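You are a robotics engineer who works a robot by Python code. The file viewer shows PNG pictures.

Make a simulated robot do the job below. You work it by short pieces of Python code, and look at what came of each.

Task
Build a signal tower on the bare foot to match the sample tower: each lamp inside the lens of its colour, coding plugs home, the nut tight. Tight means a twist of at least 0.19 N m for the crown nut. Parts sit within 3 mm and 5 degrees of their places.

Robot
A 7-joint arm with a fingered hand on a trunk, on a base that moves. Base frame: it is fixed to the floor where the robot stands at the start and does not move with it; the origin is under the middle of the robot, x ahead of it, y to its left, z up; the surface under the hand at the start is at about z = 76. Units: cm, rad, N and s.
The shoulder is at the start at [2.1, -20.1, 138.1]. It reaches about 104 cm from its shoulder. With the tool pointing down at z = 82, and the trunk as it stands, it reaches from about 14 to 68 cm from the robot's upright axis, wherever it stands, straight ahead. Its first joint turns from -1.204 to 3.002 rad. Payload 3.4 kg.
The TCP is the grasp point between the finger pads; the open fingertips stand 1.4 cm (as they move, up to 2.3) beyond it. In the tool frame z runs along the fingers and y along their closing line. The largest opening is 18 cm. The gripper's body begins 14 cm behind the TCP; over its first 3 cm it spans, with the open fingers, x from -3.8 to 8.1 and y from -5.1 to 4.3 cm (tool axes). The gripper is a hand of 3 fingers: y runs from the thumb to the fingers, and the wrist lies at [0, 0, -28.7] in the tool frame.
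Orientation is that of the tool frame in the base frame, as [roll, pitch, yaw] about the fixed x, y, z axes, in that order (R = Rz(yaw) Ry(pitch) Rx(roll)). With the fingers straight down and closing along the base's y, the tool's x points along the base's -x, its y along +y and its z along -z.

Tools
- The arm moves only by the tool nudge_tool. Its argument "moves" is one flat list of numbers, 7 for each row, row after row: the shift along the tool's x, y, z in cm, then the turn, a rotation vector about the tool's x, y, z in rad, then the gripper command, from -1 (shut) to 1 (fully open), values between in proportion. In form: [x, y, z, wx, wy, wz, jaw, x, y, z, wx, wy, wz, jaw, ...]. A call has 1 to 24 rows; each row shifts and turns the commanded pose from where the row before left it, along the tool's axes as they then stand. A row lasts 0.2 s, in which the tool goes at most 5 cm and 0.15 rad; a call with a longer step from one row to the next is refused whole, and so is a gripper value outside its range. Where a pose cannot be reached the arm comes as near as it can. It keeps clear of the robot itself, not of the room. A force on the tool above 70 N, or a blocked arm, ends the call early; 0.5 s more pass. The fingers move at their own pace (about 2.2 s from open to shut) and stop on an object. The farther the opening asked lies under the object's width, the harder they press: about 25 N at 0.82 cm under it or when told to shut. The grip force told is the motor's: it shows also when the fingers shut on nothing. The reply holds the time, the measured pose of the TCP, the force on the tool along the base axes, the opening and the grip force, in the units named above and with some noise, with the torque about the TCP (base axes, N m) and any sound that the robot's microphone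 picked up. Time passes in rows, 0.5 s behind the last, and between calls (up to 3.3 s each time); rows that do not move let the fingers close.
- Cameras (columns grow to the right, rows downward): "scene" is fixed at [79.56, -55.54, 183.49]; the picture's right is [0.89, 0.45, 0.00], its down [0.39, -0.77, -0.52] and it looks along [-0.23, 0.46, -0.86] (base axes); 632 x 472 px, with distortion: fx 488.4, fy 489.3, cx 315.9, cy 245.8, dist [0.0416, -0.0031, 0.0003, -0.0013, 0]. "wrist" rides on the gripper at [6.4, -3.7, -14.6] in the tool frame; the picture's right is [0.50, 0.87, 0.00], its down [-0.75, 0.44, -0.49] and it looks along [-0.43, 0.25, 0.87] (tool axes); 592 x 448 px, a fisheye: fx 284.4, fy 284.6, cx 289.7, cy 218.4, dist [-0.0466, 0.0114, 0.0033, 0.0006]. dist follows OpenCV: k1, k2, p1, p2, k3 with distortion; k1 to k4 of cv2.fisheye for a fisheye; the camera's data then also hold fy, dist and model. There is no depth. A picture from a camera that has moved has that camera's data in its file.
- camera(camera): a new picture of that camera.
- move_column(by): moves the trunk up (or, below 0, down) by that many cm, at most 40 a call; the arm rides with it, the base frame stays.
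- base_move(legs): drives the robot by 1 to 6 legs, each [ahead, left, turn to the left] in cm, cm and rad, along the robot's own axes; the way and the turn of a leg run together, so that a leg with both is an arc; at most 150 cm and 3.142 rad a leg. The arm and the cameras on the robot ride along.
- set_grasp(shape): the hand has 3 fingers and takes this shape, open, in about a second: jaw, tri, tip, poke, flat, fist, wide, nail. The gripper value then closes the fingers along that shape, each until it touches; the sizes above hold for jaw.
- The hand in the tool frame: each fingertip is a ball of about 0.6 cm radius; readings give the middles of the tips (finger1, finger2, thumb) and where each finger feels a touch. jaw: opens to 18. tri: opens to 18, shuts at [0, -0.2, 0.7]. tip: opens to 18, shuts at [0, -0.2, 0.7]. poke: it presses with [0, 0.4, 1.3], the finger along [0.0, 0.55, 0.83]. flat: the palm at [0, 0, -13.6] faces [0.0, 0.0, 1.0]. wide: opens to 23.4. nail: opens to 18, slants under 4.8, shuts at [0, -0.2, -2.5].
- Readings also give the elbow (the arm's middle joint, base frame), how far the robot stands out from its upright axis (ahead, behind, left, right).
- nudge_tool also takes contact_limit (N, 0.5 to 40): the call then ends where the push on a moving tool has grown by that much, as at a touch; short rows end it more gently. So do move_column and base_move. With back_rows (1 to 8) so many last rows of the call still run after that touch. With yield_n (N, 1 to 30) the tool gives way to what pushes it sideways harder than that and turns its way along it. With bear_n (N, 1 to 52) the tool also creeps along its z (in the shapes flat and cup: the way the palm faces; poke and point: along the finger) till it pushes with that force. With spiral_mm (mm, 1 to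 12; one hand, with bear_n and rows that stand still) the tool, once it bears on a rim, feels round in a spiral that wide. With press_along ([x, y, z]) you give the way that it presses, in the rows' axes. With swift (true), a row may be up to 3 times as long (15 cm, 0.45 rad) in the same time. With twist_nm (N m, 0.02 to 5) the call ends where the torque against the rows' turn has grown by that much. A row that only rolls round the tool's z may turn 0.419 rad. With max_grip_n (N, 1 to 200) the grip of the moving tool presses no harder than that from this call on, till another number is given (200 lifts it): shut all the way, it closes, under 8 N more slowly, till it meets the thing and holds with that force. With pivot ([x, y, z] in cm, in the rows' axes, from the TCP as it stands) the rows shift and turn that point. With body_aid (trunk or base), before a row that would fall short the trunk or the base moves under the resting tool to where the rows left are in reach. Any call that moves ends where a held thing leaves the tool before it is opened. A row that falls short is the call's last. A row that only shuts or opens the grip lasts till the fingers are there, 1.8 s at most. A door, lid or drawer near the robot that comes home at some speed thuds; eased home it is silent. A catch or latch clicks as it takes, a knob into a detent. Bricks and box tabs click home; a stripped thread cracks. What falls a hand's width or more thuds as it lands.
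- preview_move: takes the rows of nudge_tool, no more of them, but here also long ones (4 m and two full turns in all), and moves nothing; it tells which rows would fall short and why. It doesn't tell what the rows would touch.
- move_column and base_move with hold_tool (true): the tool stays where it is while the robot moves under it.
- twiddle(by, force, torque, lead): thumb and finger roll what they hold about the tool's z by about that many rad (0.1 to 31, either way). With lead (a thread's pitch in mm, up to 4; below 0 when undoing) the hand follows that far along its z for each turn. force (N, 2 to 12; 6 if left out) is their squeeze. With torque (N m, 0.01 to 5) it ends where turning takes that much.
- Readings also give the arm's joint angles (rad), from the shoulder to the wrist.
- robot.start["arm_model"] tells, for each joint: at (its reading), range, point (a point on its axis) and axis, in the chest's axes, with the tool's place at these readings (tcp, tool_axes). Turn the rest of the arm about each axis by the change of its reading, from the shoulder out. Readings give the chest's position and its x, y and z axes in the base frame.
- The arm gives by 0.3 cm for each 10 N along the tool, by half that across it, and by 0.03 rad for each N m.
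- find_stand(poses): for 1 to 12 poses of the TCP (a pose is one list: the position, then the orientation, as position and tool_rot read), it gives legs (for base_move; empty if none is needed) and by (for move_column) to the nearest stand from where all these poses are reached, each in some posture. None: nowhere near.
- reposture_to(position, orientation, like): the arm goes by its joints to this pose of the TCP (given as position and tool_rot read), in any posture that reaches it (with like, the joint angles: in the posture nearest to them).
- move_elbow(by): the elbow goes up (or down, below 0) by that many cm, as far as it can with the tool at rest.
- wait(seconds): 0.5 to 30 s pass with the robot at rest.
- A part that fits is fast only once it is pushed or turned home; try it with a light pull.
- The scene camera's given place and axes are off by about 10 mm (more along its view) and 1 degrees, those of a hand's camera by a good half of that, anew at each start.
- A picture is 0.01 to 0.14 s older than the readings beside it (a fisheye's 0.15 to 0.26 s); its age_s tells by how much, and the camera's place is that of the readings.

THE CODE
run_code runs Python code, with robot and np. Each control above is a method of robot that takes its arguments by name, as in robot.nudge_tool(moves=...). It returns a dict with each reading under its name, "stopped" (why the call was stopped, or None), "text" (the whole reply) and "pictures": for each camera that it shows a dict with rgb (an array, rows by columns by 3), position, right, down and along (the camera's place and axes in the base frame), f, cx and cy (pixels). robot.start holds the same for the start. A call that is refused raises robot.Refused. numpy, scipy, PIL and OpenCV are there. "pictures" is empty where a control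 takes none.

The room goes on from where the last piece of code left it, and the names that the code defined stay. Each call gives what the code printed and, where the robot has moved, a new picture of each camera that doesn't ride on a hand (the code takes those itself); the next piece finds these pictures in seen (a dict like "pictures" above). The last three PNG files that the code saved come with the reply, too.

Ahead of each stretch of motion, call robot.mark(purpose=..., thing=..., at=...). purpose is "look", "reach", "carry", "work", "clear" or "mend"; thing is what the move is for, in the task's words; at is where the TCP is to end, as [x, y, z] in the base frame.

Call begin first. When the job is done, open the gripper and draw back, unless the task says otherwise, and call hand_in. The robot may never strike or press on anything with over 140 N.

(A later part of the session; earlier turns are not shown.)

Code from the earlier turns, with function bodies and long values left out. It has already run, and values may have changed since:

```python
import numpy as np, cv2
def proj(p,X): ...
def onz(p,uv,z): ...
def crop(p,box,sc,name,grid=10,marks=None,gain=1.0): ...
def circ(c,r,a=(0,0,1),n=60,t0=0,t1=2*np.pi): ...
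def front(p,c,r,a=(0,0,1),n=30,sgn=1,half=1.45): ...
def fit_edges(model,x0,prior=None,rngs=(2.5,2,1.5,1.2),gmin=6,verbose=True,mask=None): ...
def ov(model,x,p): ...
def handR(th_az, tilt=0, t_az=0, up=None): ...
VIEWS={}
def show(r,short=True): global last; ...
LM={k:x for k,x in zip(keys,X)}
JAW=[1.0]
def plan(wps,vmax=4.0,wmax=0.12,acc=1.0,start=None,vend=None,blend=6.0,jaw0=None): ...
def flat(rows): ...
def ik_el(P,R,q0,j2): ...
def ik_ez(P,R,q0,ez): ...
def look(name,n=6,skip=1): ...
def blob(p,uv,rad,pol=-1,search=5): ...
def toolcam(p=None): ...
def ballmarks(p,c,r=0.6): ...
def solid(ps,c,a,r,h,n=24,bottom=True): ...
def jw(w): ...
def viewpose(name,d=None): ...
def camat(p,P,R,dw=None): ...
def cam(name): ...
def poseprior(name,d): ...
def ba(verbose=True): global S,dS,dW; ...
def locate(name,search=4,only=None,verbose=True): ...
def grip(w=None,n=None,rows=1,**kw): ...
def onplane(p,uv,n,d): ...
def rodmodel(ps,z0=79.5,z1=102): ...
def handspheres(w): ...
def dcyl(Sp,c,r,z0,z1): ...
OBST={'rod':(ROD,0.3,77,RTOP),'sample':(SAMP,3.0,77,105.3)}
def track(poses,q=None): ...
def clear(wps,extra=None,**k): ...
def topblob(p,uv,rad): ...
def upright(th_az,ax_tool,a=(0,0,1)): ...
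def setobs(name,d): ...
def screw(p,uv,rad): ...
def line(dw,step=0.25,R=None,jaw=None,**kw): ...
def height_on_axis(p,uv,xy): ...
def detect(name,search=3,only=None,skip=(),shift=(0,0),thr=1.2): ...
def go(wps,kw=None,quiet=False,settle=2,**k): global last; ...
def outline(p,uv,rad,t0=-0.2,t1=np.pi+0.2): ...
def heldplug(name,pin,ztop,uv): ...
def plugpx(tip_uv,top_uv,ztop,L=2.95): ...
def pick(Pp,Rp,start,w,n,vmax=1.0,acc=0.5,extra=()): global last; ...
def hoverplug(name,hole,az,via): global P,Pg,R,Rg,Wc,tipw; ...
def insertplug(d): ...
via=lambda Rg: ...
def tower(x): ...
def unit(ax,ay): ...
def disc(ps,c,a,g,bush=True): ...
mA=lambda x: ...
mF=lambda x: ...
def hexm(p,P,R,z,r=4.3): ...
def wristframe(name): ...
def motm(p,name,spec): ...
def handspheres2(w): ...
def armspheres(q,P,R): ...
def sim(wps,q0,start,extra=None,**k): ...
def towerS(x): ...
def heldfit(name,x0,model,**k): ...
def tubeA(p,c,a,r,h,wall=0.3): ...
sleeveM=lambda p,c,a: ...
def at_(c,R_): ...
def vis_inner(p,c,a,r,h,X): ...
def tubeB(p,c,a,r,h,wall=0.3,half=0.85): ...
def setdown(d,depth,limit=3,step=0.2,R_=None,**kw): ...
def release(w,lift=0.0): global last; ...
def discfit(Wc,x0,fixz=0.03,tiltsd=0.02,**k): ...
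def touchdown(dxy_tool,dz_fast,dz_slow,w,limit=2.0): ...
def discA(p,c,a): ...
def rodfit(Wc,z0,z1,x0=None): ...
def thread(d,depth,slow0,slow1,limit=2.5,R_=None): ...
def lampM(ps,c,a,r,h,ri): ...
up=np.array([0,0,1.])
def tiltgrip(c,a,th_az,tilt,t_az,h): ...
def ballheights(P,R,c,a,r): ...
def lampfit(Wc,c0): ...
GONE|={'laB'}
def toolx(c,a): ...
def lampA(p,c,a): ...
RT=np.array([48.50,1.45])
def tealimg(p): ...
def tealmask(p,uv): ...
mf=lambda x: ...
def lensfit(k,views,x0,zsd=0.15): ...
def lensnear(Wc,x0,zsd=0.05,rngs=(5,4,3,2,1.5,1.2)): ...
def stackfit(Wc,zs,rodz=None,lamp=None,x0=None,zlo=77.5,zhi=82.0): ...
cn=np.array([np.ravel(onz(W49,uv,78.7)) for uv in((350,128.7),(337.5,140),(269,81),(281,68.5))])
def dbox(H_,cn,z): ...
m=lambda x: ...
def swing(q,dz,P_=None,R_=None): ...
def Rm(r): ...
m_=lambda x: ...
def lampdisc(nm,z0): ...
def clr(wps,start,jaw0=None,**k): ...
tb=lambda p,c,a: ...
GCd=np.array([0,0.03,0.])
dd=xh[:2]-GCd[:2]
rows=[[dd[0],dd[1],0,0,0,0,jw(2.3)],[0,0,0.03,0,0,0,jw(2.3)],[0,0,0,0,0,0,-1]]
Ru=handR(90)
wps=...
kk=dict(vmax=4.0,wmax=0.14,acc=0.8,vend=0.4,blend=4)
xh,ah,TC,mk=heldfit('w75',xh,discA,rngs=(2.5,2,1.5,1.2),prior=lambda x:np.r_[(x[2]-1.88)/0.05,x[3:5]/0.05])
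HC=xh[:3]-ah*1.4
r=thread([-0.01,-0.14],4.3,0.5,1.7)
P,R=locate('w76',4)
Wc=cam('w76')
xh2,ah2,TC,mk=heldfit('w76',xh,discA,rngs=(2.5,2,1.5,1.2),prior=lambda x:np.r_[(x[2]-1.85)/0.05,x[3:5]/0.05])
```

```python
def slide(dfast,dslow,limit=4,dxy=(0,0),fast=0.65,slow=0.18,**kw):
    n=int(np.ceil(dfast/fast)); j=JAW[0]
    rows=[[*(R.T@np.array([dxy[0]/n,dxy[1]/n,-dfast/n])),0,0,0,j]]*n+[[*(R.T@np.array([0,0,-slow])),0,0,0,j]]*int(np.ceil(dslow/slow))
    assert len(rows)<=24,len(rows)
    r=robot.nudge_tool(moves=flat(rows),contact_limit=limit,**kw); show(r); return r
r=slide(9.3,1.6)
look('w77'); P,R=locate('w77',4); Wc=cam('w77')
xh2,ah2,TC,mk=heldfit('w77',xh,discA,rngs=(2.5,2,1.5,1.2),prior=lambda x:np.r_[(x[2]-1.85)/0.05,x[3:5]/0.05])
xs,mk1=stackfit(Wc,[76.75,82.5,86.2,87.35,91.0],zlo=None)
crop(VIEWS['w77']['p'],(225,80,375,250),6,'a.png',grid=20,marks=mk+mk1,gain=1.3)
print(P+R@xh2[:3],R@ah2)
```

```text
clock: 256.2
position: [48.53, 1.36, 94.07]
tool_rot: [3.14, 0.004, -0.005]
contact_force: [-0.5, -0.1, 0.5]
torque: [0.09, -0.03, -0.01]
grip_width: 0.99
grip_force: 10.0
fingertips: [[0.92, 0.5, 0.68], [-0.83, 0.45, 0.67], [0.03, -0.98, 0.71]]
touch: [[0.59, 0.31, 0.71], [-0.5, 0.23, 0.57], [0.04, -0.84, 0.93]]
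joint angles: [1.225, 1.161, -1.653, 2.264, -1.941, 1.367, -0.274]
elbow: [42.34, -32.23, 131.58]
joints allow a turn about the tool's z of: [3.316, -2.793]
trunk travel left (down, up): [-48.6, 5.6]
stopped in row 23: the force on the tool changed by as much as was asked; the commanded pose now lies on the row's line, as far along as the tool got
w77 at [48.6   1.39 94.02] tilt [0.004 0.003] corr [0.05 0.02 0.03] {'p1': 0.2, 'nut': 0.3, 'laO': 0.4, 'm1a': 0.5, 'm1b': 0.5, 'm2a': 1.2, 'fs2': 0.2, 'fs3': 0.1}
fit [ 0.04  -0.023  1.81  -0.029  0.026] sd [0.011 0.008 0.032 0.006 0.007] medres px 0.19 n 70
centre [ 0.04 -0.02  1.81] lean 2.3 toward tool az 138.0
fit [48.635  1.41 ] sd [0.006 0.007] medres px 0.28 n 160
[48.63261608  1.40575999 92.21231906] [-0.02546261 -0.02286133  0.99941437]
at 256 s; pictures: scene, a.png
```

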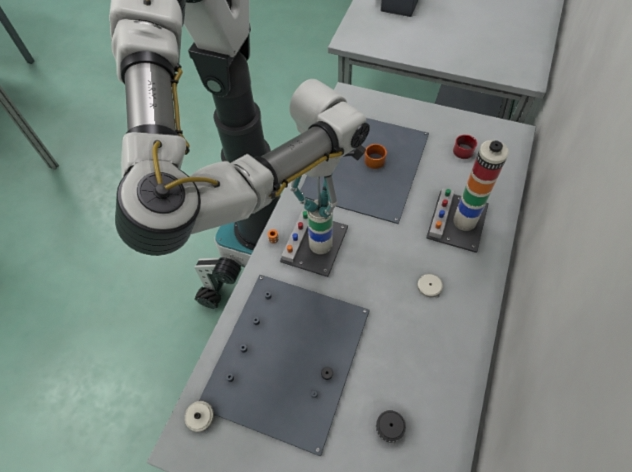

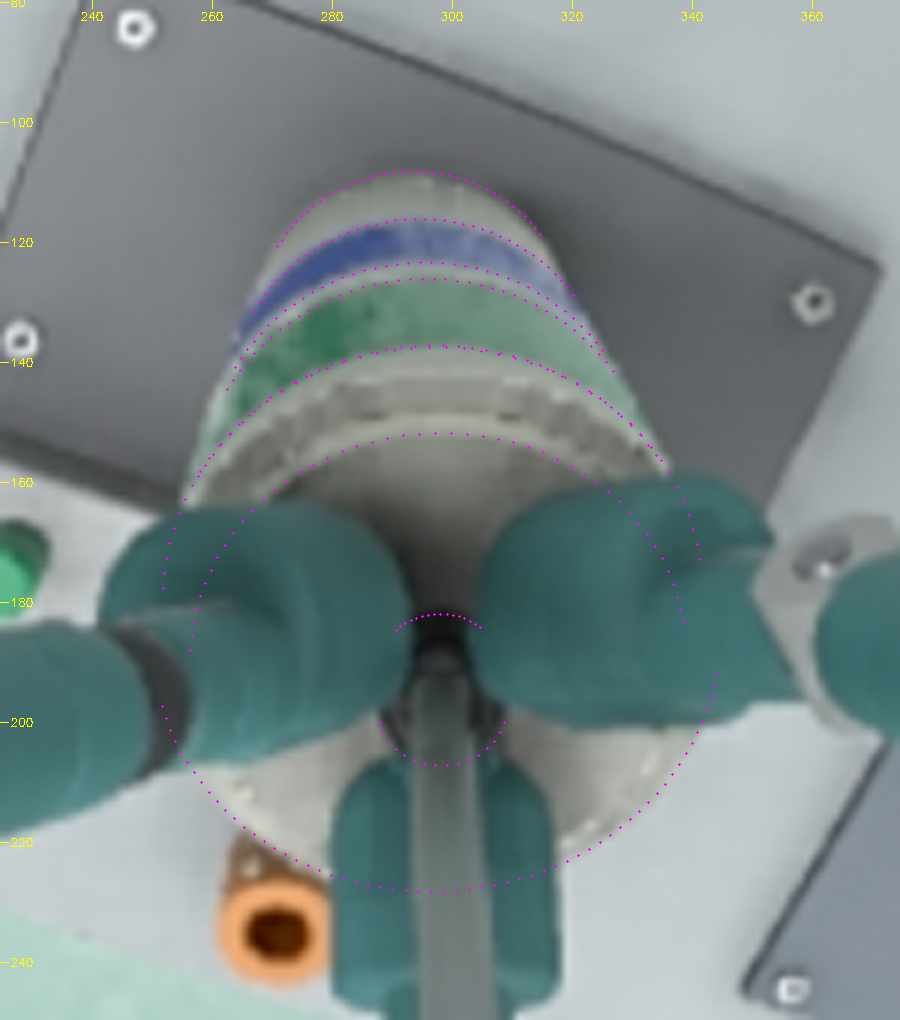

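```python
OBST['stack']=(OBST['stack'][0],2.95,77,92.6); OBST['lamp']=(OBST['lamp'][0],0.65,77,93.55)
cO,mk=lampfit(Wc,[36.53,-2.11,75.87]); print(cO)
for nm in('w70','w71','w61'): print(lampfit(cam(nm),[36.53,-2.11,75.87])[0])
cO=np.array([36.53,-2.11,75.87])
for th in (70,90,110,130):
  for mid in ([40.5,-4.5,92],[41,-7,91]):
    Pg,Rg=tiltgrip(cO,up,th,0,0,1.9); Ph=Pg+up*4.2
    wps=[(P+np.array([0,0,1.4]),None,None),(P+np.array([-5,-3.2,1.6]),None,None),(np.array(mid),handR((90+th)/2),jw(4.3)),(Ph+np.array([0.3,-0.5,3]),Rg,None),(Ph,Rg,None),(Pg,Rg,None)]
    print(th,mid,end=' '); q,ps=sim(wps,last['joint angles'],(P,R),jaw0=jw(4),vmax=2,acc=2,blend=2,extra={'plug':(LM['h2'][:2],0.8,77,80.8),'plug1':(LM['h1'][:2],0.8,77,80.8)})
    print('    ',clr(wps,(P,R),jaw0=jw(4),vmax=2,acc=2,blend=2)[2:])
```

```text
fit [36.494 -2.14 ] sd [0.011 0.011] medres px 0.09 n 55
[36.49444277 -2.13985631 75.87      ]
fit [36.539 -2.127] sd [0.01  0.009] medres px 0.17 n 75
[36.53910585 -2.12705763 75.87      ]
fit [36.515 -2.142] sd [0.009 0.009] medres px 0.17 n 80
[36.51489992 -2.14217597 75.87      ]
fit [36.576 -2.094] sd [0.014 0.012] medres px 0.17 n 83
[36.57562355 -2.09415453 75.87      ]
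70 [40.5, -4.5, 92] 14 rows {'hand-rod': (1.3, 1), 'hand-stack': (0.7, 13), 'hand-lamp': (1.4, 0), 'hand-plug': (3.3, 12), 'hand-plug1': (2.2, 13), 'hand-table': (1.2, 13), 'arm-rod': (1.8, 13)} q [ 0.87  1.17 -1.85  2.24 -2.44  1.09  0.26] margin [1.7 1.2 0.7 0.1 0.4 0.6 2.7] elbow [ 38. -33. 126.] err 0.0
     [(2.3, 1.6, 2.4), (3.6, 1.9, 3.5), (2.9, 2.3, 4.4), (2.2, 3.1, 5.3), (1.8, 3.9, 6.2), (1.7, 4.6, 6.8), (1.6, 5.2, 7.2), (2.1, 5.4, 7.2), (2.4, 5.6, 5.8), (2.4, 3.8, 4.3), (2.4, 2.1, 3.2), (2.4, 0.7, 2.5)]
70 [41, -7, 91] 16 rows {'hand-rod': (1.3, 1), 'hand-stack': (0.7, 15), 'hand-lamp': (1.4, 0), 'hand-plug': (3.3, 14), 'hand-plug1': (2.2, 15), 'hand-table': (1.2, 15), 'arm-rod': (1.8, 15)} q [ 0.88  1.17 -1.86  2.24 -2.44  1.09  0.26] margin [1.7 1.1 0.7 0.1 0.4 0.6 2.7] elbow [ 38. -33. 126.] err 0.0
     [(2.1, 1.6, 2.2), (3.3, 1.8, 3.2), (3.3, 1.9, 3.9), (2.8, 2.5, 4.6), (3.1, 3.4, 5.7), (3.4, 4.1, 6.3), (3.1, 4.5, 6.4), (2.4, 4.7, 6.6), (2.2, 5.1, 7.0), (2.3, 5.4, 6.9), (2.4, 5.4, 5.6), (2.4, 3.6, 4.2), (2.4, 2.0, 3.1), (2.4, 0.7, 2.5)]
90 [40.5, -4.5, 92] 14 rows {'hand-rod': (1.2, 7), 'hand-stack': (1.0, 13), 'hand-lamp': (1.4, 0), 'hand-plug': (2.1, 13), 'hand-plug1': (1.5, 13), 'hand-table': (1.2, 13), 'arm-rod': (1.8, 13)} q [ 0.89  1.17 -1.87  2.24 -2.45  1.09 -0.08] margin [1.7 1.2 0.7 0.1 0.4 0.6 2.7] elbow [ 39. -33. 126.] err 0.0
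     [(2.3, 1.6, 2.4), (3.7, 1.9, 3.5), (2.8, 2.5, 4.6), (1.8, 3.6, 5.8), (1.2, 4.6, 6.9), (1.2, 5.3, 7.6), (1.4, 5.6, 7.7), (2.2, 5.4, 7.2), (2.7, 5.3, 5.9), (2.9, 4.0, 4.6), (2.9, 2.3, 3.6), (2.9, 1.0, 3.0)]
90 [41, -7, 91] 16 rows {'hand-rod': (1.3, 1), 'hand-stack': (1.0, 15), 'hand-lamp': (1.4, 0), 'hand-plug': (2.1, 15), 'hand-plug1': (1.5, 15), 'hand-table': (1.2, 15), 'arm-rod': (1.8, 15)} q [ 0.89  1.17 -1.87  2.24 -2.45  1.09 -0.08] margin [1.7 1.1 0.7 0.1 0.4 0.6 2.6] elbow [ 39. -33. 126.] err 0.0
     [(2.1, 1.6, 2.3), (3.3, 1.8, 3.2), (3.2, 2.1, 4.0), (2.4, 2.8, 4.9), (2.4, 3.8, 6.1), (2.4, 4.7, 7.0), (2.0, 5.3, 7.5), (1.4, 5.8, 8.1), (1.6, 6.0, 7.8), (2.3, 5.4, 6.9), (2.7, 5.3, 5.8), (2.9, 3.8, 4.5), (2.9, 2.2, 3.5), (2.9, 1.0, 3.0)]
110 [40.5, -4.5, 92] 14 rows {'hand-rod': (1.3, 1), 'hand-stack': (1.4, 0), 'hand-lamp': (1.4, 0), 'hand-plug': (1.0, 13), 'hand-plug1': (1.6, 13), 'hand-table': (1.2, 13), 'arm-rod': (1.7, 13)} q [ 0.91  1.16 -1.89  2.24 -2.45  1.09 -0.42] margin [1.7 1.2 0.7 0.1 0.4 0.6 2.5] elbow [ 39. -33. 126.] err 0.0
     [(2.3, 1.6, 2.4), (3.7, 2.0, 3.6), (2.8, 2.8, 4.9), (1.8, 3.8, 6.1), (1.4, 4.3, 6.6), (1.9, 4.5, 6.6), (2.9, 4.2, 6.0), (4.2, 3.5, 5.6), (4.9, 3.3, 5.6), (5.1, 3.3, 5.6), (5.2, 3.3, 5.4), (5.2, 2.9, 5.0)]
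110 [41, -7, 91] 16 rows {'hand-rod': (1.3, 1), 'hand-stack': (1.4, 0), 'hand-lamp': (1.4, 0), 'hand-plug': (1.0, 15), 'hand-plug1': (1.6, 15), 'hand-table': (1.2, 15), 'arm-rod': (1.7, 15)} q [ 0.91  1.16 -1.89  2.24 -2.45  1.09 -0.43] margin [1.7 1.1 0.7 0.1 0.4 0.6 2.4] elbow [ 39. -33. 126.] err 0.0
     [(2.1, 1.6, 2.3), (3.3, 1.8, 3.2), (3.2, 2.2, 4.2), (2.2, 3.0, 5.3), (1.9, 4.2, 6.5), (1.8, 5.3, 7.6), (1.7, 5.7, 8.0), (1.9, 5.2, 7.2), (3.0, 4.3, 6.2), (4.4, 3.5, 5.7), (5.0, 3.3, 5.6), (5.2, 3.3, 5.6), (5.2, 3.3, 5.4), (5.2, 2.9, 5.0)]
130 [40.5, -4.5, 92] 14 rows {'hand-rod': (1.3, 1), 'hand-stack': (1.4, 0), 'hand-lamp': (1.4, 0), 'hand-plug': (0.6, 13), 'hand-plug1': (2.5, 13), 'hand-table': (1.2, 13), 'arm-rod': (1.7, 13)} q [ 0.93  1.16 -1.92  2.24 -2.45  1.08 -0.77] margin [1.7 1.2 0.7 0.1 0.4 0.6 2.2] elbow [ 39. -32. 126.] err 0.0
     [(2.4, 1.6, 2.5), (3.9, 2.1, 3.7), (2.8, 2.6, 4.7), (2.0, 3.3, 5.5), (2.2, 3.7, 6.0), (3.3, 3.7, 5.6), (4.6, 3.1, 4.7), (4.6, 2.3, 4.3), (4.8, 2.2, 4.5), (4.9, 2.2, 4.5), (4.9, 2.2, 4.5), (4.9, 2.2, 4.5)]
130 [41, -7, 91] 16 rows {'hand-rod': (1.3, 1), 'hand-stack': (1.4, 0), 'hand-lamp': (1.4, 0), 'hand-plug': (0.6, 15), 'hand-plug1': (2.5, 15), 'hand-table': (1.2, 15), 'arm-rod': (1.7, 15)} q [ 0.92  1.16 -1.91  2.24 -2.45  1.08 -0.77] margin [1.7 1.1 0.7 0.1 0.4 0.6 2.2] elbow [ 39. -32. 126.] err 0.0
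     [(2.1, 1.6, 2.3), (3.3, 1.8, 3.2), (3.1, 2.3, 4.3), (2.1, 3.3, 5.6), (1.7, 4.7, 7.0), (1.8, 5.3, 7.6), (2.4, 5.0, 7.1), (3.6, 4.0, 5.7), (4.9, 3.0, 4.7), (4.7, 2.2, 4.4), (4.8, 2.2, 4.5), (4.9, 2.2, 4.5), (4.9, 2.2, 4.5), (4.9, 2.2, 4.5)]
at 256 s; pictures: none, as the robot has not moved
```

```python
cO=np.array([36.53,-2.12,75.87]); exO={'plug':(LM['h2'][:2],0.8,77,80.8),'plug1':(LM['h1'][:2],0.8,77,80.8)}
for th,tl,taz in ((100,12,225),(100,12,255),(108,12,240),(108,12,270),(90,12,240),(100,15,240)):
    Pg,Rg=tiltgrip(cO,up,th,tl,taz,1.9); Ph=Pg-Rg[:,2]*4.2
    wps=[(P+np.array([0,0,1.4]),None,None),(P+np.array([-4.5,-3.8,1.6]),None,None),(np.array([40.5,-6.5,91]),handR((90+th)/2,tl*0.8,taz),jw(4.3)),(Ph+np.array([0.3,-1,3]),Rg,None),(Ph,Rg,None),(Pg,Rg,None)]
    print(th,tl,taz,end=' '); q,ps=sim(wps,last['joint angles'],(P,R),jaw0=jw(4),vmax=2,acc=2,blend=2,extra=exO)
    print('    ',clr(wps,(P,R),jaw0=jw(4),vmax=2,acc=2,blend=2)[2:])
```

```text
100 12 225 15 rows {'hand-rod': (1.0, 1), 'hand-stack': (1.4, 0), 'hand-lamp': (1.3, 1), 'hand-plug': (1.8, 14), 'hand-plug1': (1.6, 14), 'hand-table': (0.5, 14)} q [ 0.86  1.29 -1.95  2.31 -2.74  0.88 -0.14] margin [1.7 0.9 0.6 0.  0.1 0.6 2.5] elbow [ 35. -35. 128.] err 0.0
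     [(1.9, 1.5, 2.0), (3.2, 1.7, 3.1), (3.5, 2.2, 4.3), (3.5, 3.3, 5.6), (4.4, 4.7, 7.0), (4.9, 5.8, 8.1), (5.3, 6.4, 8.7), (5.9, 6.6, 8.9), (6.8, 6.9, 9.2), (7.2, 7.0, 9.3), (7.1, 6.7, 8.5), (6.8, 5.8, 7.4), (6.5, 4.6, 6.5)]
100 12 255 15 rows {'hand-rod': (1.0, 1), 'hand-stack': (1.4, 0), 'hand-lamp': (1.2, 1), 'hand-plug': (1.8, 14), 'hand-plug1': (1.4, 13), 'hand-table': (0.6, 14)} q [ 0.89  1.33 -1.94  2.23 -2.49  0.74 -0.35] margin [1.7 0.9 0.6 0.1 0.4 0.6 2.3] elbow [ 34. -36. 129.] err 0.0
     [(1.8, 1.5, 2.0), (3.1, 1.7, 3.0), (3.5, 2.2, 4.2), (3.4, 3.3, 5.5), (4.2, 4.6, 6.9), (4.7, 5.7, 8.0), (4.7, 6.4, 8.7), (4.9, 6.5, 8.8), (5.4, 6.7, 9.0), (5.5, 6.7, 8.2), (5.4, 5.9, 7.0), (5.2, 4.4, 5.9), (5.0, 3.2, 5.1)]
108 12 240 15 rows {'hand-rod': (1.0, 1), 'hand-stack': (1.4, 0), 'hand-lamp': (1.2, 1), 'hand-plug': (1.4, 14), 'hand-plug1': (1.6, 14), 'hand-table': (0.5, 14)} q [ 0.88  1.32 -1.95  2.27 -2.63  0.8  -0.37] margin [1.7 0.9 0.6 0.1 0.2 0.6 2.3] elbow [ 35. -36. 129.] err 0.0
     [(1.8, 1.5, 2.0), (3.2, 1.7, 3.1), (3.5, 2.3, 4.3), (3.4, 3.4, 5.7), (4.2, 4.9, 7.2), (4.8, 6.0, 8.3), (5.1, 6.1, 8.4), (5.7, 6.3, 8.6), (6.6, 6.5, 8.8), (7.0, 6.3, 8.6), (6.9, 5.9, 8.2), (6.7, 5.6, 7.2), (6.5, 4.5, 6.5)]
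108 12 270 15 rows {'hand-rod': (1.0, 1), 'hand-stack': (1.4, 0), 'hand-lamp': (1.2, 1), 'hand-plug': (1.3, 14), 'hand-plug1': (1.2, 14), 'hand-table': (0.7, 14)} q [ 0.9   1.33 -1.93  2.18 -2.35  0.72 -0.6 ] margin [1.7 0.9 0.6 0.1 0.5 0.6 2.2] elbow [ 34. -36. 130.] err 0.0
     [(1.8, 1.5, 2.0), (3.1, 1.7, 3.0), (3.4, 2.2, 4.2), (3.2, 3.3, 5.6), (3.8, 4.7, 7.0), (4.1, 5.9, 8.2), (4.1, 6.0, 8.3), (4.2, 6.0, 8.3), (4.7, 6.0, 8.2), (4.9, 5.6, 7.7), (4.8, 5.3, 6.4), (4.7, 4.0, 5.4), (4.6, 2.9, 4.8)]
90 12 240 15 rows {'hand-rod': (1.0, 1), 'hand-stack': (1.4, 0), 'hand-lamp': (1.2, 1), 'hand-plug': (2.3, 14), 'hand-plug1': (1.6, 14), 'hand-table': (0.6, 14)} q [ 0.88  1.32 -1.95  2.27 -2.63  0.8  -0.06] margin [1.7 0.9 0.6 0.1 0.2 0.6 2.5] elbow [ 35. -36. 129.] err 0.0
     [(1.8, 1.5, 2.0), (3.1, 1.7, 3.0), (3.6, 2.1, 4.1), (3.7, 3.1, 5.4), (4.6, 4.4, 6.7), (5.1, 5.5, 7.8), (5.3, 6.3, 8.6), (5.5, 7.1, 9.4), (6.0, 7.4, 9.7), (6.1, 7.4, 8.7), (6.0, 6.3, 7.4), (5.7, 4.8, 6.3), (5.3, 3.5, 5.4)]
100 15 240 15 rows {'hand-rod': (1.0, 1), 'hand-stack': (1.4, 0), 'hand-lamp': (1.2, 1), 'hand-plug': (1.8, 14), 'hand-plug1': (1.5, 14), 'hand-table': (0.4, 14)} q [ 0.88  1.35 -1.98  2.27 -2.68  0.72 -0.21] margin [1.7 0.9 0.6 0.1 0.2 0.6 2.4] elbow [ 34. -36. 130.] err 0.0
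     [(1.8, 1.5, 2.0), (3.2, 1.7, 3.1), (3.6, 2.2, 4.2), (3.9, 3.3, 5.6), (4.9, 4.7, 7.0), (5.6, 5.8, 8.1), (5.9, 6.5, 8.8), (6.5, 6.8, 9.1), (7.2, 7.1, 9.4), (7.4, 7.1, 9.4), (7.2, 6.8, 8.6), (6.9, 5.8, 7.4), (6.5, 4.6, 6.5)]
at 256 s; pictures: none, as the robot has not moved
```

```python
th,tl,taz=100,11,258
Pg,Rg=tiltgrip(cO,up,th,tl,taz,1.9); Ph=Pg-Rg[:,2]*4.2
wps=[(P+np.array([0,0,1.4]),None,None),(P+np.array([-4.7,-3.3,1.3]),None,None),(np.array([41,-6.5,90.5]),handR(95,9,taz),jw(4.3)),(Ph+np.array([0.5,-1,2.5]),Rg,None),(Ph,Rg,None)]
kk=dict(vmax=2.4,wmax=0.1,acc=0.6,blend=2)
q,ps=sim(wps,last['joint angles'],(P,R),jaw0=jw(4),extra=exO,**kk); print(clr(wps,(P,R),jaw0=jw(4),**kk))
rows,_=plan(wps+[(Pg,Rg,None)],start=(P,R),jaw0=jw(4),**kk); pv=robot.preview_move(moves=flat(rows))['text']; print(pv)
assert pv.startswith('every row is in reach')
robot.mark(purpose='clear',thing='third disc',at=[float(v) for v in wps[1][0]])
release(4.0,0.25)
look('w78',skip=2); P,R=locate('w78',4); Wc=cam('w78')
m_=lambda x:discA(Wc,[RT[0]+x[0],RT[1]+x[1],x[2]],unit(*x[3:5]))
xs=fit_edges(m_,[0,0,92.2,0,0],rngs=(3,2,1.5,1.2),mask=tealmask,prior=lambda x:np.r_[x[:2]/0.06,x[3:5]/0.05])
crop(VIEWS['w78']['p'],(220,80,390,250),5,'b.png',grid=20,marks=ov(m_,xs,Wc),gain=1.2)
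assert abs(xs[2]-92.25)<0.25
robot.mark(purpose='reach',thing='orange lamp',at=[float(v) for v in Pg])
r=go(wps,start=(P,R),**kk)
GONE.add('laO')
look('w79'); P,R=locate('w79',4); Wc=cam('w79')
cO,mk=lampfit(Wc,cO)
crop(VIEWS['w79']['p'],(190,70,410,290),4,'a.png',grid=20,marks=mk,gain=1.2)
Pg,Rg=tiltgrip(cO,up,th,tl,taz,1.9); print(R.T@(Pg-P))
```

```text
14 rows {'hand-rod': (1.1, 2), 'hand-stack': (0.6, 0), 'hand-lamp': (1.2, 2), 'hand-plug': (2.7, 13), 'hand-plug1': (2.1, 13), 'hand-table': (4.8, 13)} q [ 0.94  1.43 -1.91  2.32 -2.38  0.8  -0.45] margin [1.7 1.  0.7 0.1 0.5 0.6 2.3] elbow [ 32. -37. 132.] err 0.0
[(1.6, 0.6, 1.3), (1.4, 1.3, 1.4), (1.1, 1.4, 1.2), (2.1, 1.3, 2.1), (3.6, 1.6, 3.3), (2.8, 2.3, 4.6), (3.3, 3.8, 6.1), (4.1, 5.1, 7.4), (4.1, 6.1, 8.4), (4.3, 6.3, 8.6), (4.9, 6.5, 8.5), (5.0, 6.5, 7.8), (5.0, 6.3, 7.2), (5.1, 5.9, 6.9)]
every row is in reach
fingertips at the last pose, as now bent (base frame): [[37.5, -2.4, 77.8], [35.8, -2.7, 77.8], [36.3, -1.1, 78.0]]
released 1.93 [0.0, 0.0, -0.7] [48.58, 1.49, 94.22] None None
w78 at [48.55  1.44 94.23] tilt [0.004 0.005] corr [ 0.24 -0.08  0.06] {'p1': 0.2, 'nut': 0.3, 'laO': 0.6, 'm1a': 0.4, 'm1b': 0.8, 'm2a': 0.7, 'fs2': 0.3, 'fs3': 0.1}
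fit [ 0.035  0.006 92.145 -0.013 -0.018] sd [0.009 0.007 0.027 0.005 0.005] medres px 0.17 n 89
16 rows; stopped None
clock: 260.6
position: [36.38, -3.13, 82.8]
tool_rot: [-2.96, -0.073, 0.172]
contact_force: [0.5, 0.0, -0.1]
mean force: [0.25, -0.07, -0.2]
torque: [0.01, 0.0, 0.0]
grip_width: 4.33
grip_force: 0.1
fingertips: [[2.28, 1.4, 0.75], [-2.4, 1.46, 0.75], [-0.02, -2.81, 0.71]]
joint angles: [0.888, 1.421, -1.855, 2.334, -2.405, 0.827, -0.429]
elbow: [32.12, -37.15, 131.85]
joints allow a turn about the tool's z of: [3.491, -2.793]
trunk travel left (down, up): [-48.6, 5.6]
w79 at [36.33 -3.12 82.83] tilt [-0.041 -0.189] corr [ 0.13 -0.07  0.13] {'p2': 0.2, 'p3': 0.1, 'p4': 0.1, 'm1a': 0.2, 'm2a': 0.2, 'fs1': 0.1}
fit [36.537 -2.134] sd [0.006 0.006] medres px 0.18 n 66
[-0.00701666 -0.11351364  4.30040676]
at 261 s; pictures: scene, b.png, a.png
```

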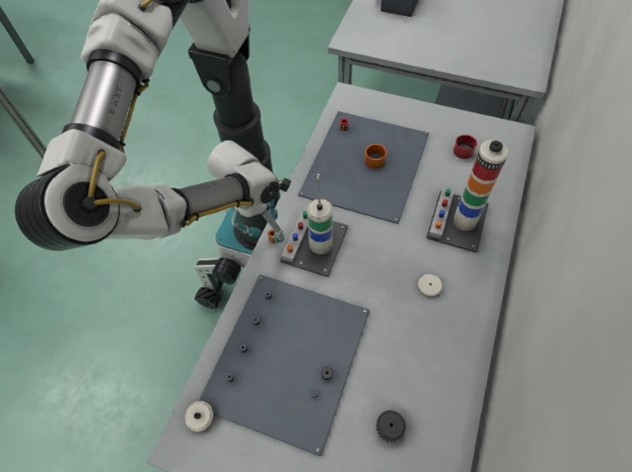

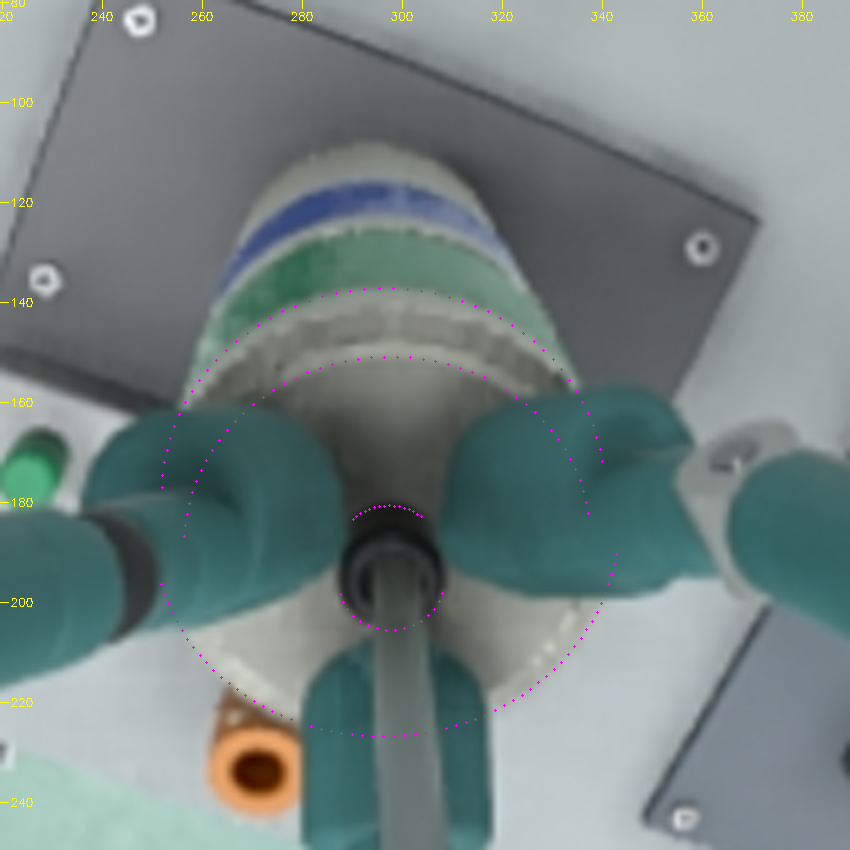

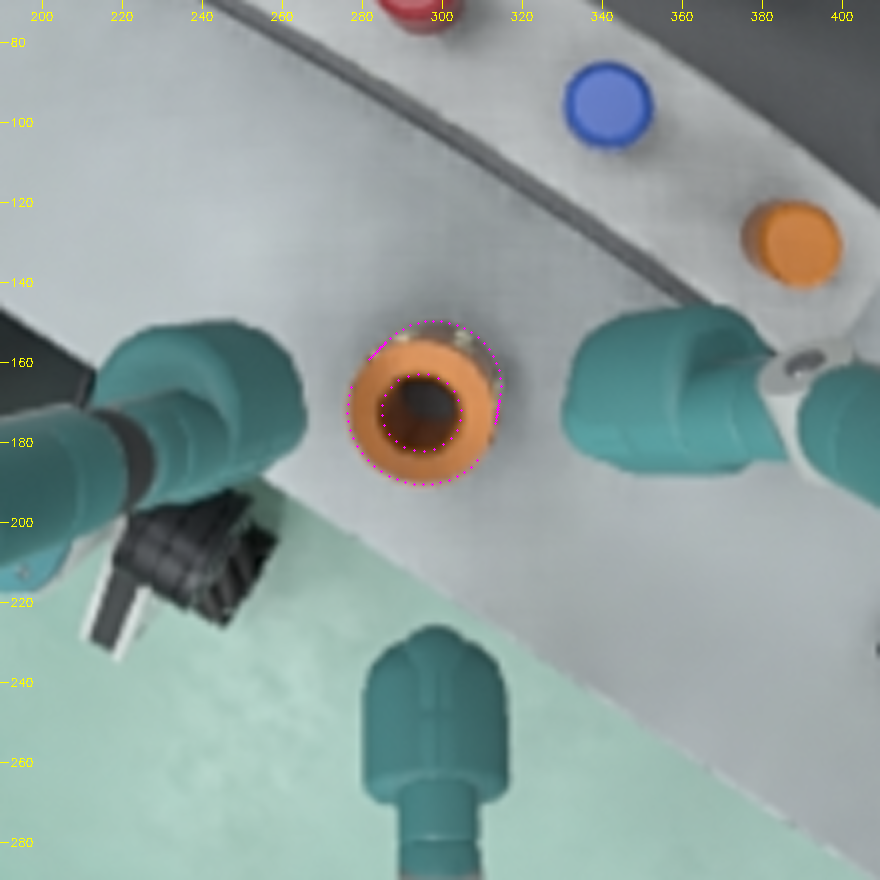

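```python
H_=handspheres2(4.0); H_[:,:3]=Pg+H_[:,:3]@Rg.T; db=dbox(H_,cn,78.7); print(db,ballheights(Pg,Rg,cO,up,1.33))
assert db>0.15
r=pick(Pg,Rg,(P,R),3.9,8)
look('w80'); P,R=locate('w80',4)
xh,ah,TC,mk=heldfit('w80',toolx(cO,up),lampA,rngs=(4,3,2,1.5,1.2))
crop(VIEWS['w80']['p'],(235,125,365,255),7,'a.png',grid=20,marks=mk,gain=1.3)
print(P+R@xh[:3],R@ah)
```

```text
0.5737518145822891 [(1.93, 1.87), (1.95, 1.62), (1.81, 2.24)]
None
clock: 263.8
position: [36.54, -2.17, 78.5]
tool_rot: [-2.96, -0.073, 0.172]
contact_force: [-0.6, -0.5, 0.2]
mean force: [0.18, 0.21, 0.06]
torque: [-0.01, 0.04, -0.02]
grip_width: 2.28
grip_force: 8.2
fingertips: [[1.47, 0.79, 0.69], [-1.63, 0.91, 0.64], [0.08, -1.61, 0.48]]
touch: [[1.07, 0.77, 0.75], [-1.16, 0.8, 0.63], [-0.01, -1.21, 0.58]]
joint angles: [0.874, 1.304, -1.911, 2.239, -2.494, 0.792, -0.333]
elbow: [34.81, -35.42, 128.95]
joints allow a turn about the tool's z of: [3.491, -2.967]
trunk travel left (down, up): [-48.6, 5.6]
w80 at [36.47 -2.13 78.46] tilt [-0.041 -0.19 ] corr [ 0.18 -0.12 -0.01] {'p1': 0.1, 'p2': 0.1, 'm2a': 0.2, 'fs1': 0.4}
fit [-0.294  0.498  2.773  0.044 -0.134] sd [0.045 0.062 0.064 0.014 0.025] medres px 0.24 n 51
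centre [-0.29  0.5   2.77] lean 8.0 toward tool az -72.0
[36.38530529 -2.13397448 75.62970182] [-0.02165488 -0.05290513  0.99836437]
at 264 s; pictures: scene, a.png
```

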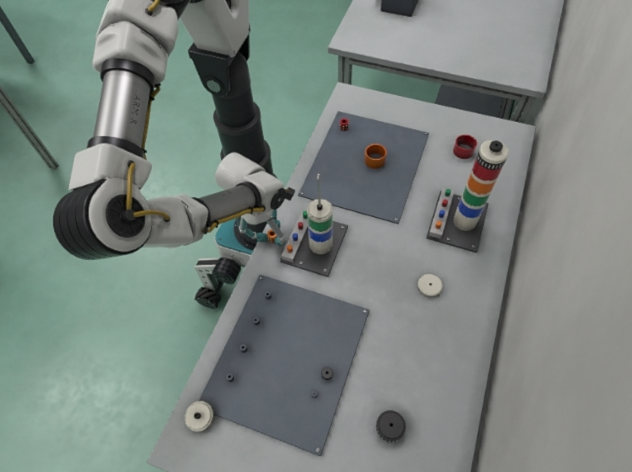

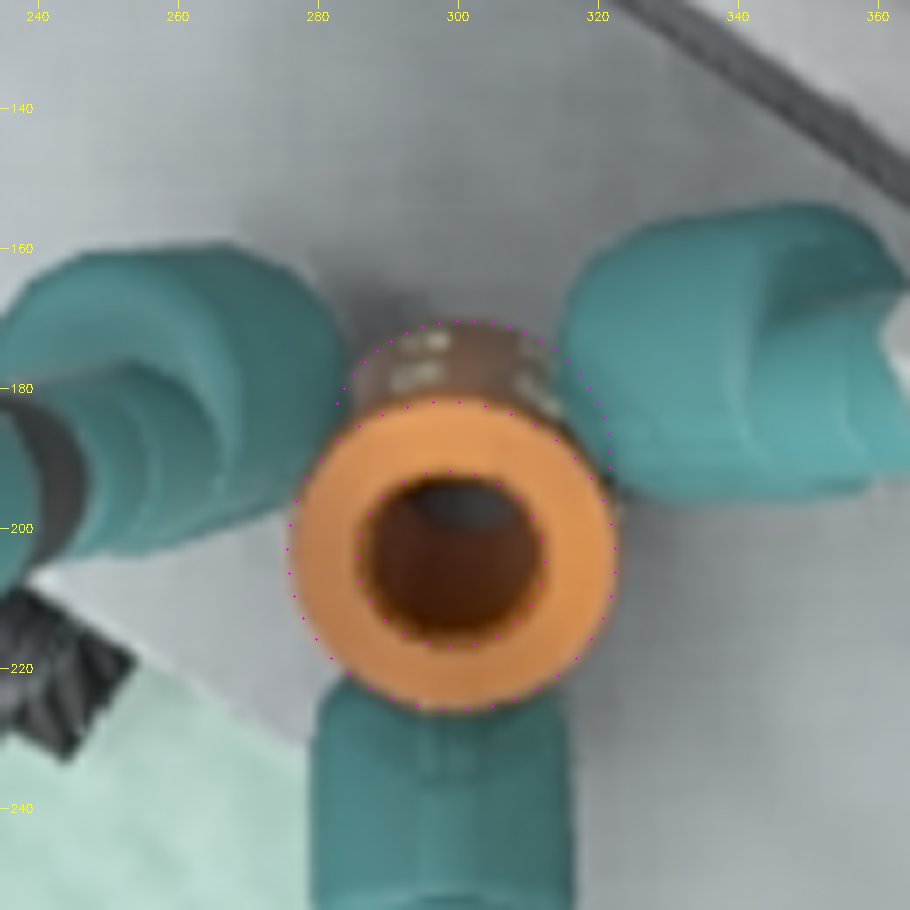

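```python
def lampB(p,c,a):
    c=np.array(c); return lampA(p,c,a)+[(p,front(p,c,0.72,a,12,sgn=-1,half=0.6))]
xh,ah,TC,mk=heldfit('w80',xh,lampB,rngs=(2,1.5,1.2),prior=lambda x:(x[2]-2.65)/0.08)
HC=xh[:3].copy(); HA=ah.copy(); Ru=upright(100,HA)
wps=[(P+np.array([0.3,-0.8,4.5]),None,None),(at_([42,-8.5,92],Ru),Ru,None),(at_([47.5,-7.5,105],Ru),Ru,None),(at_([48.4,-2,107.3],Ru),Ru,None),(at_([RT[0],RT[1],106.7],Ru),Ru,None),(at_([RT[0],RT[1],105.6],Ru),Ru,None)]
kk=dict(vmax=3.2,wmax=0.12,acc=0.7,vend=0.4,blend=3)
q,ps=sim(wps,last['joint angles'],(P,R),jaw0=jw(2.6),extra=exO,**kk); print(clr(wps,(P,R),jaw0=jw(2.6),**kk))
sim([(at_([RT[0],RT[1],92.5],Ru),Ru,None)],q,ps,jaw0=jw(2.6),vmax=1.5)
rows,_=plan(wps,start=(P,R),**kk); print(robot.preview_move(moves=flat(rows))['text'])
```

```text
fit [-0.303  0.484  2.783  0.047 -0.127] sd [0.027 0.035 0.062 0.007 0.013] medres px 0.19 n 54
centre [-0.3   0.48  2.78] lean 7.7 toward tool az -70.0
19 rows {'hand-rod': (2.6, 18), 'hand-stack': (3.2, 0), 'hand-lamp': (4.9, 0), 'hand-plug': (2.1, 0), 'hand-plug1': (2.0, 1), 'hand-table': (1.3, 0)} q [ 1.4   1.37 -1.42  2.37 -1.58  1.45 -0.61] margin [1.6 0.8 0.6 0.1 0.4 0.5 2.1] elbow [ 36. -36. 137.] err 0.0
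[(4.7, 3.2, 4.9), (4.7, 3.9, 5.3), (4.6, 5.3, 6.3), (4.2, 6.1, 7.6), (3.8, 6.2, 8.5), (4.2, 6.2, 8.5), (5.4, 5.9, 8.2), (7.3, 6.0, 8.0), (6.5, 6.8, 8.2), (6.4, 8.4, 9.1), (5.7, 10.5, 10.8), (5.3, 12.9, 12.8), (4.8, 14.6, 14.2), (4.2, 15.6, 14.8), (4.2, 15.7, 15.2), (4.1, 15.5, 14.8), (3.6, 15.2, 14.3), (3.0, 14.5, 13.6), (2.6, 14.1, 13.3)]
10 rows {'hand-rod': (0.7, 2), 'hand-stack': (1.0, 9), 'hand-lamp': (0.7, 9)} q [ 1.18  1.31 -1.59  2.28 -1.88  1.21 -0.6 ] margin [1.6 1.2 1.  0.1 1.  0.6 2.4] elbow [ 37. -35. 133.] err 0.0
every row is in reach
fingertips at the last pose, as now bent (base frame): [[50.3, 1.3, 107.7], [47.3, 0.6, 107.5], [48.4, 3.3, 108.0]]
at 264 s; pictures: scene
```

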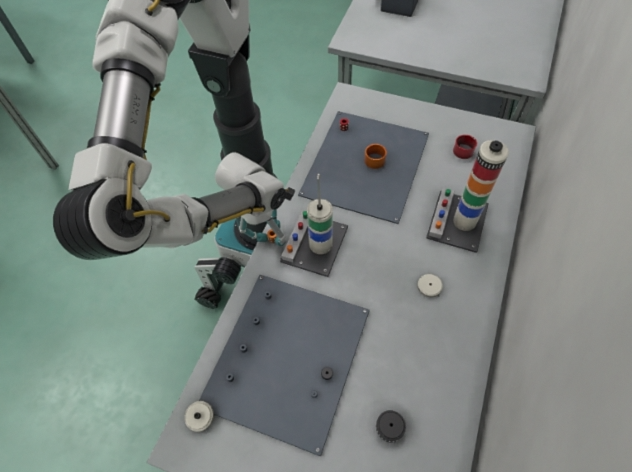

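```python
robot.mark(purpose='carry',thing='orange lamp',at=[float(v) for v in at_([RT[0],RT[1],92.55],Ru)])
r=go(wps,start=(P,R),**kk)
look('w81'); P,R=locate('w81',4); Wc=cam('w81')
xh,ah,TC,mk=heldfit('w81',xh,lampB,rngs=(3,2,1.5,1.2),prior=lambda x:(x[2]-2.7)/0.08)
crop(VIEWS['w81']['p'],(235,75,385,255),5,'a.png',grid=20,marks=mk+[proj(Wc,[[RT[0],RT[1],z] for z in (104.4,100,96,93.5)])],gain=1.3)
print(P+R@xh[:3],R@ah)
```

```text
21 rows; stopped None
clock: 268.1
position: [48.63, 1.74, 108.41]
tool_rot: [-3.016, -0.045, 0.173]
contact_force: [0.5, -0.5, -0.2]
mean force: [0.17, 0.01, 0.05]
torque: [-0.03, 0.04, -0.01]
grip_width: 2.3
grip_force: 7.5
fingertips: [[1.5, 0.94, 0.68], [-1.56, 1.01, 0.67], [0.0, -1.51, 0.58]]
touch: [[1.13, 0.81, 0.73], [-1.2, 0.78, 0.67], [-0.04, -1.09, 0.56]]
joint angles: [1.428, 1.34, -1.442, 2.386, -1.576, 1.459, -0.564]
elbow: [37.56, -35.66, 136.46]
joints allow a turn about the tool's z of: [3.491, -2.443]
trunk travel left (down, up): [-48.6, 5.6]
w81 at [ 48.67   1.68 108.5 ] tilt [-0.023 -0.13 ] corr [ 0.01 -0.17  0.09] {'p1': 0.2, 'p2': 0.0, 'p3': 0.1, 'nut': 0.1, 'cap': 0.1, 'm1a': 0.3, 'm1b': 1.1, 'm2a': 0.7, 'm2b': 0.6, 'fs2': 0.4, 'fs3': 0.2}
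fit [-0.274  0.526  2.786  0.043 -0.103] sd [0.023 0.016 0.058 0.004 0.005] medres px 0.29 n 68
centre [-0.27  0.53  2.79] lean 6.4 toward tool az -67.0
[ 48.55220715   1.47756622 105.66092196] [ 0.00178291 -0.0221602   0.99975259]
at 268 s; pictures: scene, a.png
```

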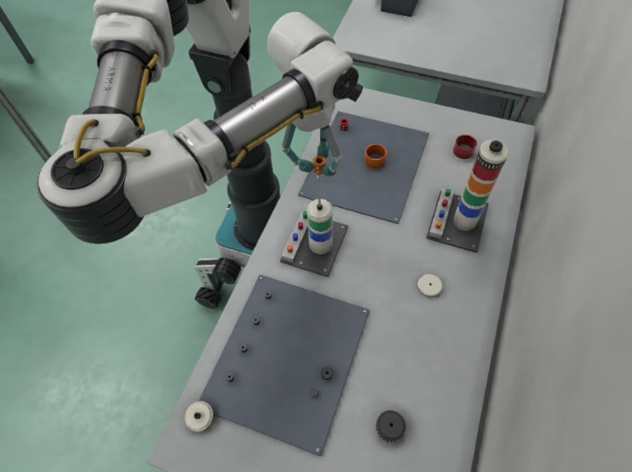

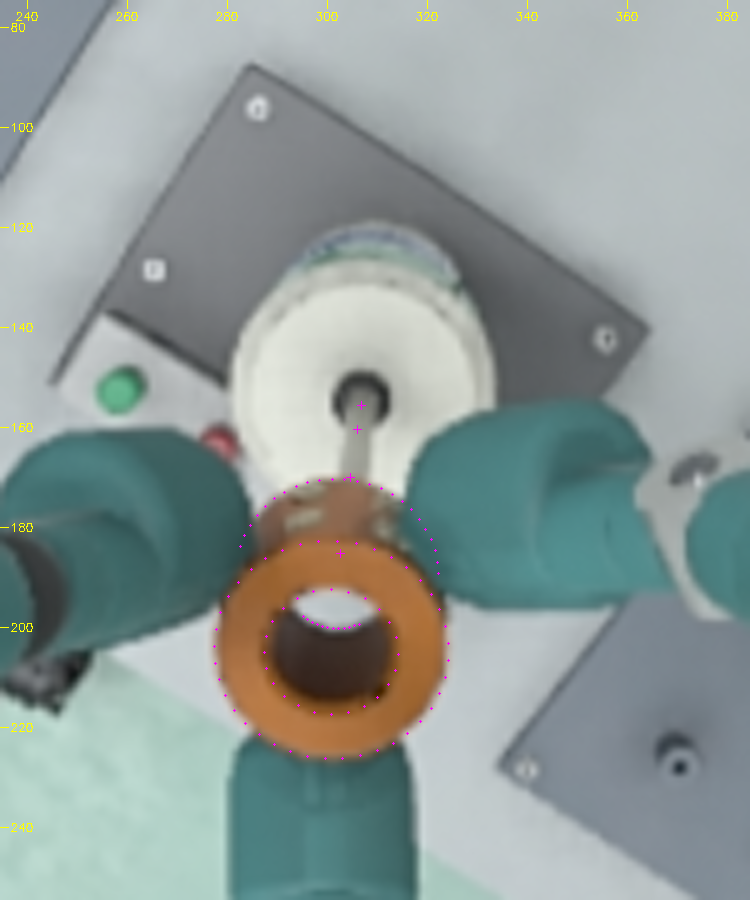

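```python
HC=xh[:3].copy(); HA=ah.copy(); Ru=upright(100,HA)
wps=[(at_([RT[0],RT[1],104.6],Ru),Ru,None),(at_([RT[0],RT[1],94.2],Ru),Ru,None)]
r=go(wps,start=(P,R),vmax=1.6,acc=0.35,vend=0.4,blend=0.5)
look('w82'); P,R=locate('w82',4); Wc=cam('w82')
xh,ah,TC,mk=heldfit('w82',xh,lampA,rngs=(3,2,1.5,1.2),prior=lambda x:(x[2]-2.75)/0.05)
m_=lambda x:discA(Wc,[x[0],x[1],92.15],up)[:3]
xs=fit_edges(m_,RT,rngs=(3,2,1.5,1.2),mask=tealmask)
crop(VIEWS['w82']['p'],(235,105,385,255),6,'a.png',grid=20,marks=mk+ov(m_,xs,Wc),gain=1.3)
print(P+R@xh[:3],R@ah,P+R@HC)
```

```text
14 rows; stopped None
clock: 271.2
position: [48.77, 1.76, 97.1]
tool_rot: [-3.037, -0.042, 0.167]
contact_force: [-0.4, -0.3, 0.0]
mean force: [0.37, 0.47, -0.14]
torque: [-0.01, 0.0, -0.01]
grip_width: 2.32
grip_force: 8.4
fingertips: [[1.5, 0.94, 0.68], [-1.56, 1.01, 0.67], [0.0, -1.51, 0.58]]
touch: [[1.14, 0.89, 0.66], [-1.2, 0.76, 0.63], [0.05, -1.12, 0.59]]
joint angles: [1.208, 1.285, -1.56, 2.323, -1.869, 1.288, -0.536]
elbow: [38.51, -34.63, 132.79]
joints allow a turn about the tool's z of: [3.491, -2.443]
trunk travel left (down, up): [-48.6, 5.6]
w82 at [48.61  1.73 97.06] tilt [-0.023 -0.109] corr [ 0.1  -0.1  -0.01] {'p1': 0.1, 'p2': 0.1, 'nut': 0.1, 'm1a': 0.4, 'm1b': 1.2, 'm2a': 0.5, 'fs2': 0.6, 'fs3': 0.8}
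fit [-0.263  0.52   2.758  0.037 -0.102] sd [0.028 0.026 0.039 0.01  0.01 ] medres px 0.27 n 52
centre [-0.26  0.52  2.76] lean 6.2 toward tool az -70.0
fit [48.516  1.445] sd [0.01  0.009] medres px 0.18 n 48
[48.50300275  1.47624067 94.25133992] [-0.00396357 -0.00373232  0.99998492] [48.49398053  1.47122753 94.22299623]
at 271 s; pictures: scene, a.png
```

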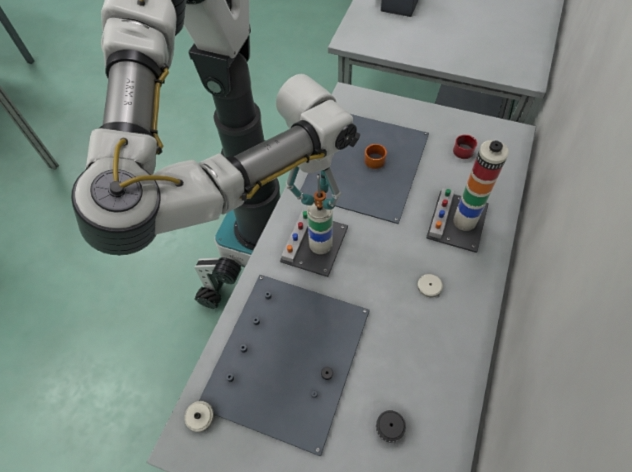

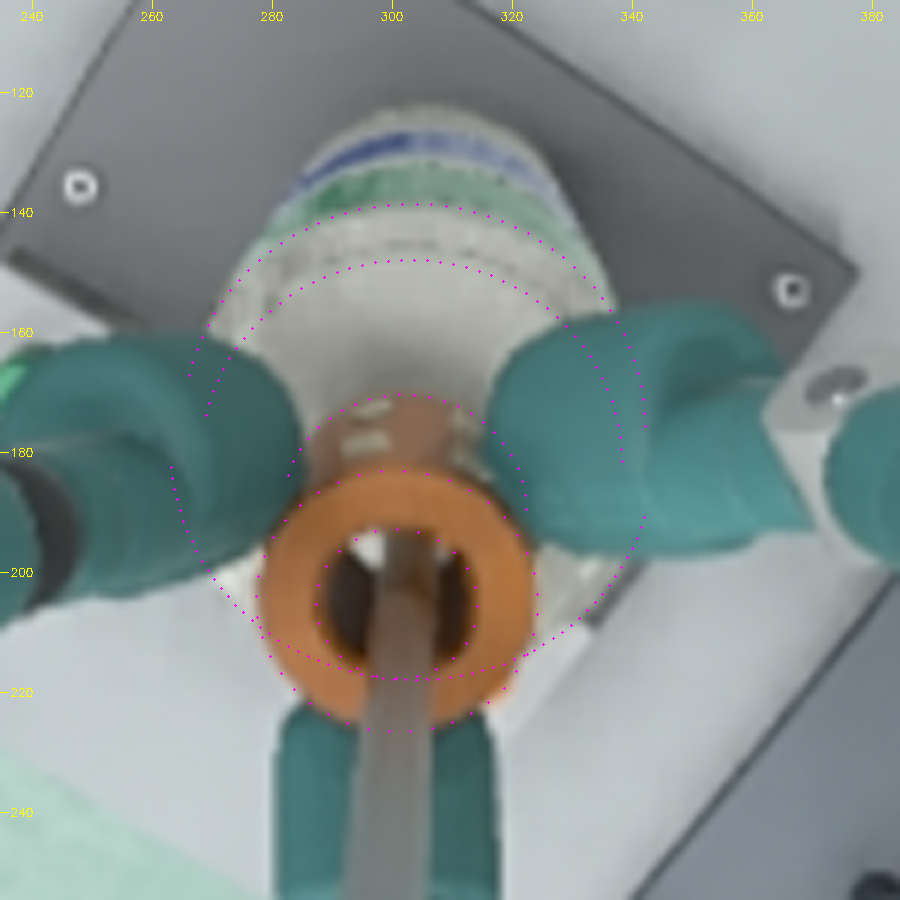

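```python
robot.mark(purpose='work',thing='orange lamp',at=[float(P[0]),float(P[1]),float(P[2]-1.8)])
r=setdown([0.03,-0.04],2.6,limit=9.5,step=0.15); print(r.get('heard'))
look('w83'); P,R=locate('w83',4); Wc=cam('w83')
xh,ah,TC,mk=heldfit('w83',xh,lampA,rngs=(3,2,1.5,1.2))
crop(VIEWS['w83']['p'],(235,105,385,255),6,'a.png',grid=20,marks=mk,gain=1.3)
print(P+R@xh[:3],R@ah)
```

```text
clock: 275.5
position: [48.8, 1.56, 94.89]
tool_rot: [-3.037, -0.042, 0.167]
contact_force: [-3.5, 0.1, 2.7]
torque: [-0.02, 0.0, -0.01]
grip_width: 2.5
grip_force: 8.5
fingertips: [[1.45, 0.9, 0.56], [-1.58, 0.94, 0.58], [0.0, -1.51, 0.58]]
touch: [[1.17, 0.66, 0.65], [-1.28, 0.78, 0.75], [-0.08, -1.07, 0.64]]
joint angles: [1.168, 1.274, -1.576, 2.295, -1.913, 1.253, -0.543]
elbow: [38.73, -34.61, 131.75]
joints allow a turn about the tool's z of: [3.491, -2.443]
trunk travel left (down, up): [-48.4, 5.9]
heard: snap
stopped in row 18: the force on the tool changed by as much as was asked; the commanded pose now lies on the row's line, as far along as the tool got
snap
w83 at [48.69  1.59 94.89] tilt [-0.024 -0.108] corr [ 0.14 -0.03  0.01] {'p1': 0.1, 'p2': 0.2, 'nut': 0.2, 'm1a': 0.3, 'm1b': 1.0, 'm2a': 0.8, 'fs2': 0.1, 'fs3': 0.2}
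fit [-0.329  0.496  2.702  0.035 -0.102] sd [0.033 0.039 0.056 0.011 0.015] medres px 0.25 n 53
centre [-0.33  0.5   2.7 ] lean 6.2 toward tool az -71.0
[48.51086268  1.33953419 92.13718526] [-0.00667377 -0.00249377  0.99997436]
at 275 s; pictures: scene, a.png
```

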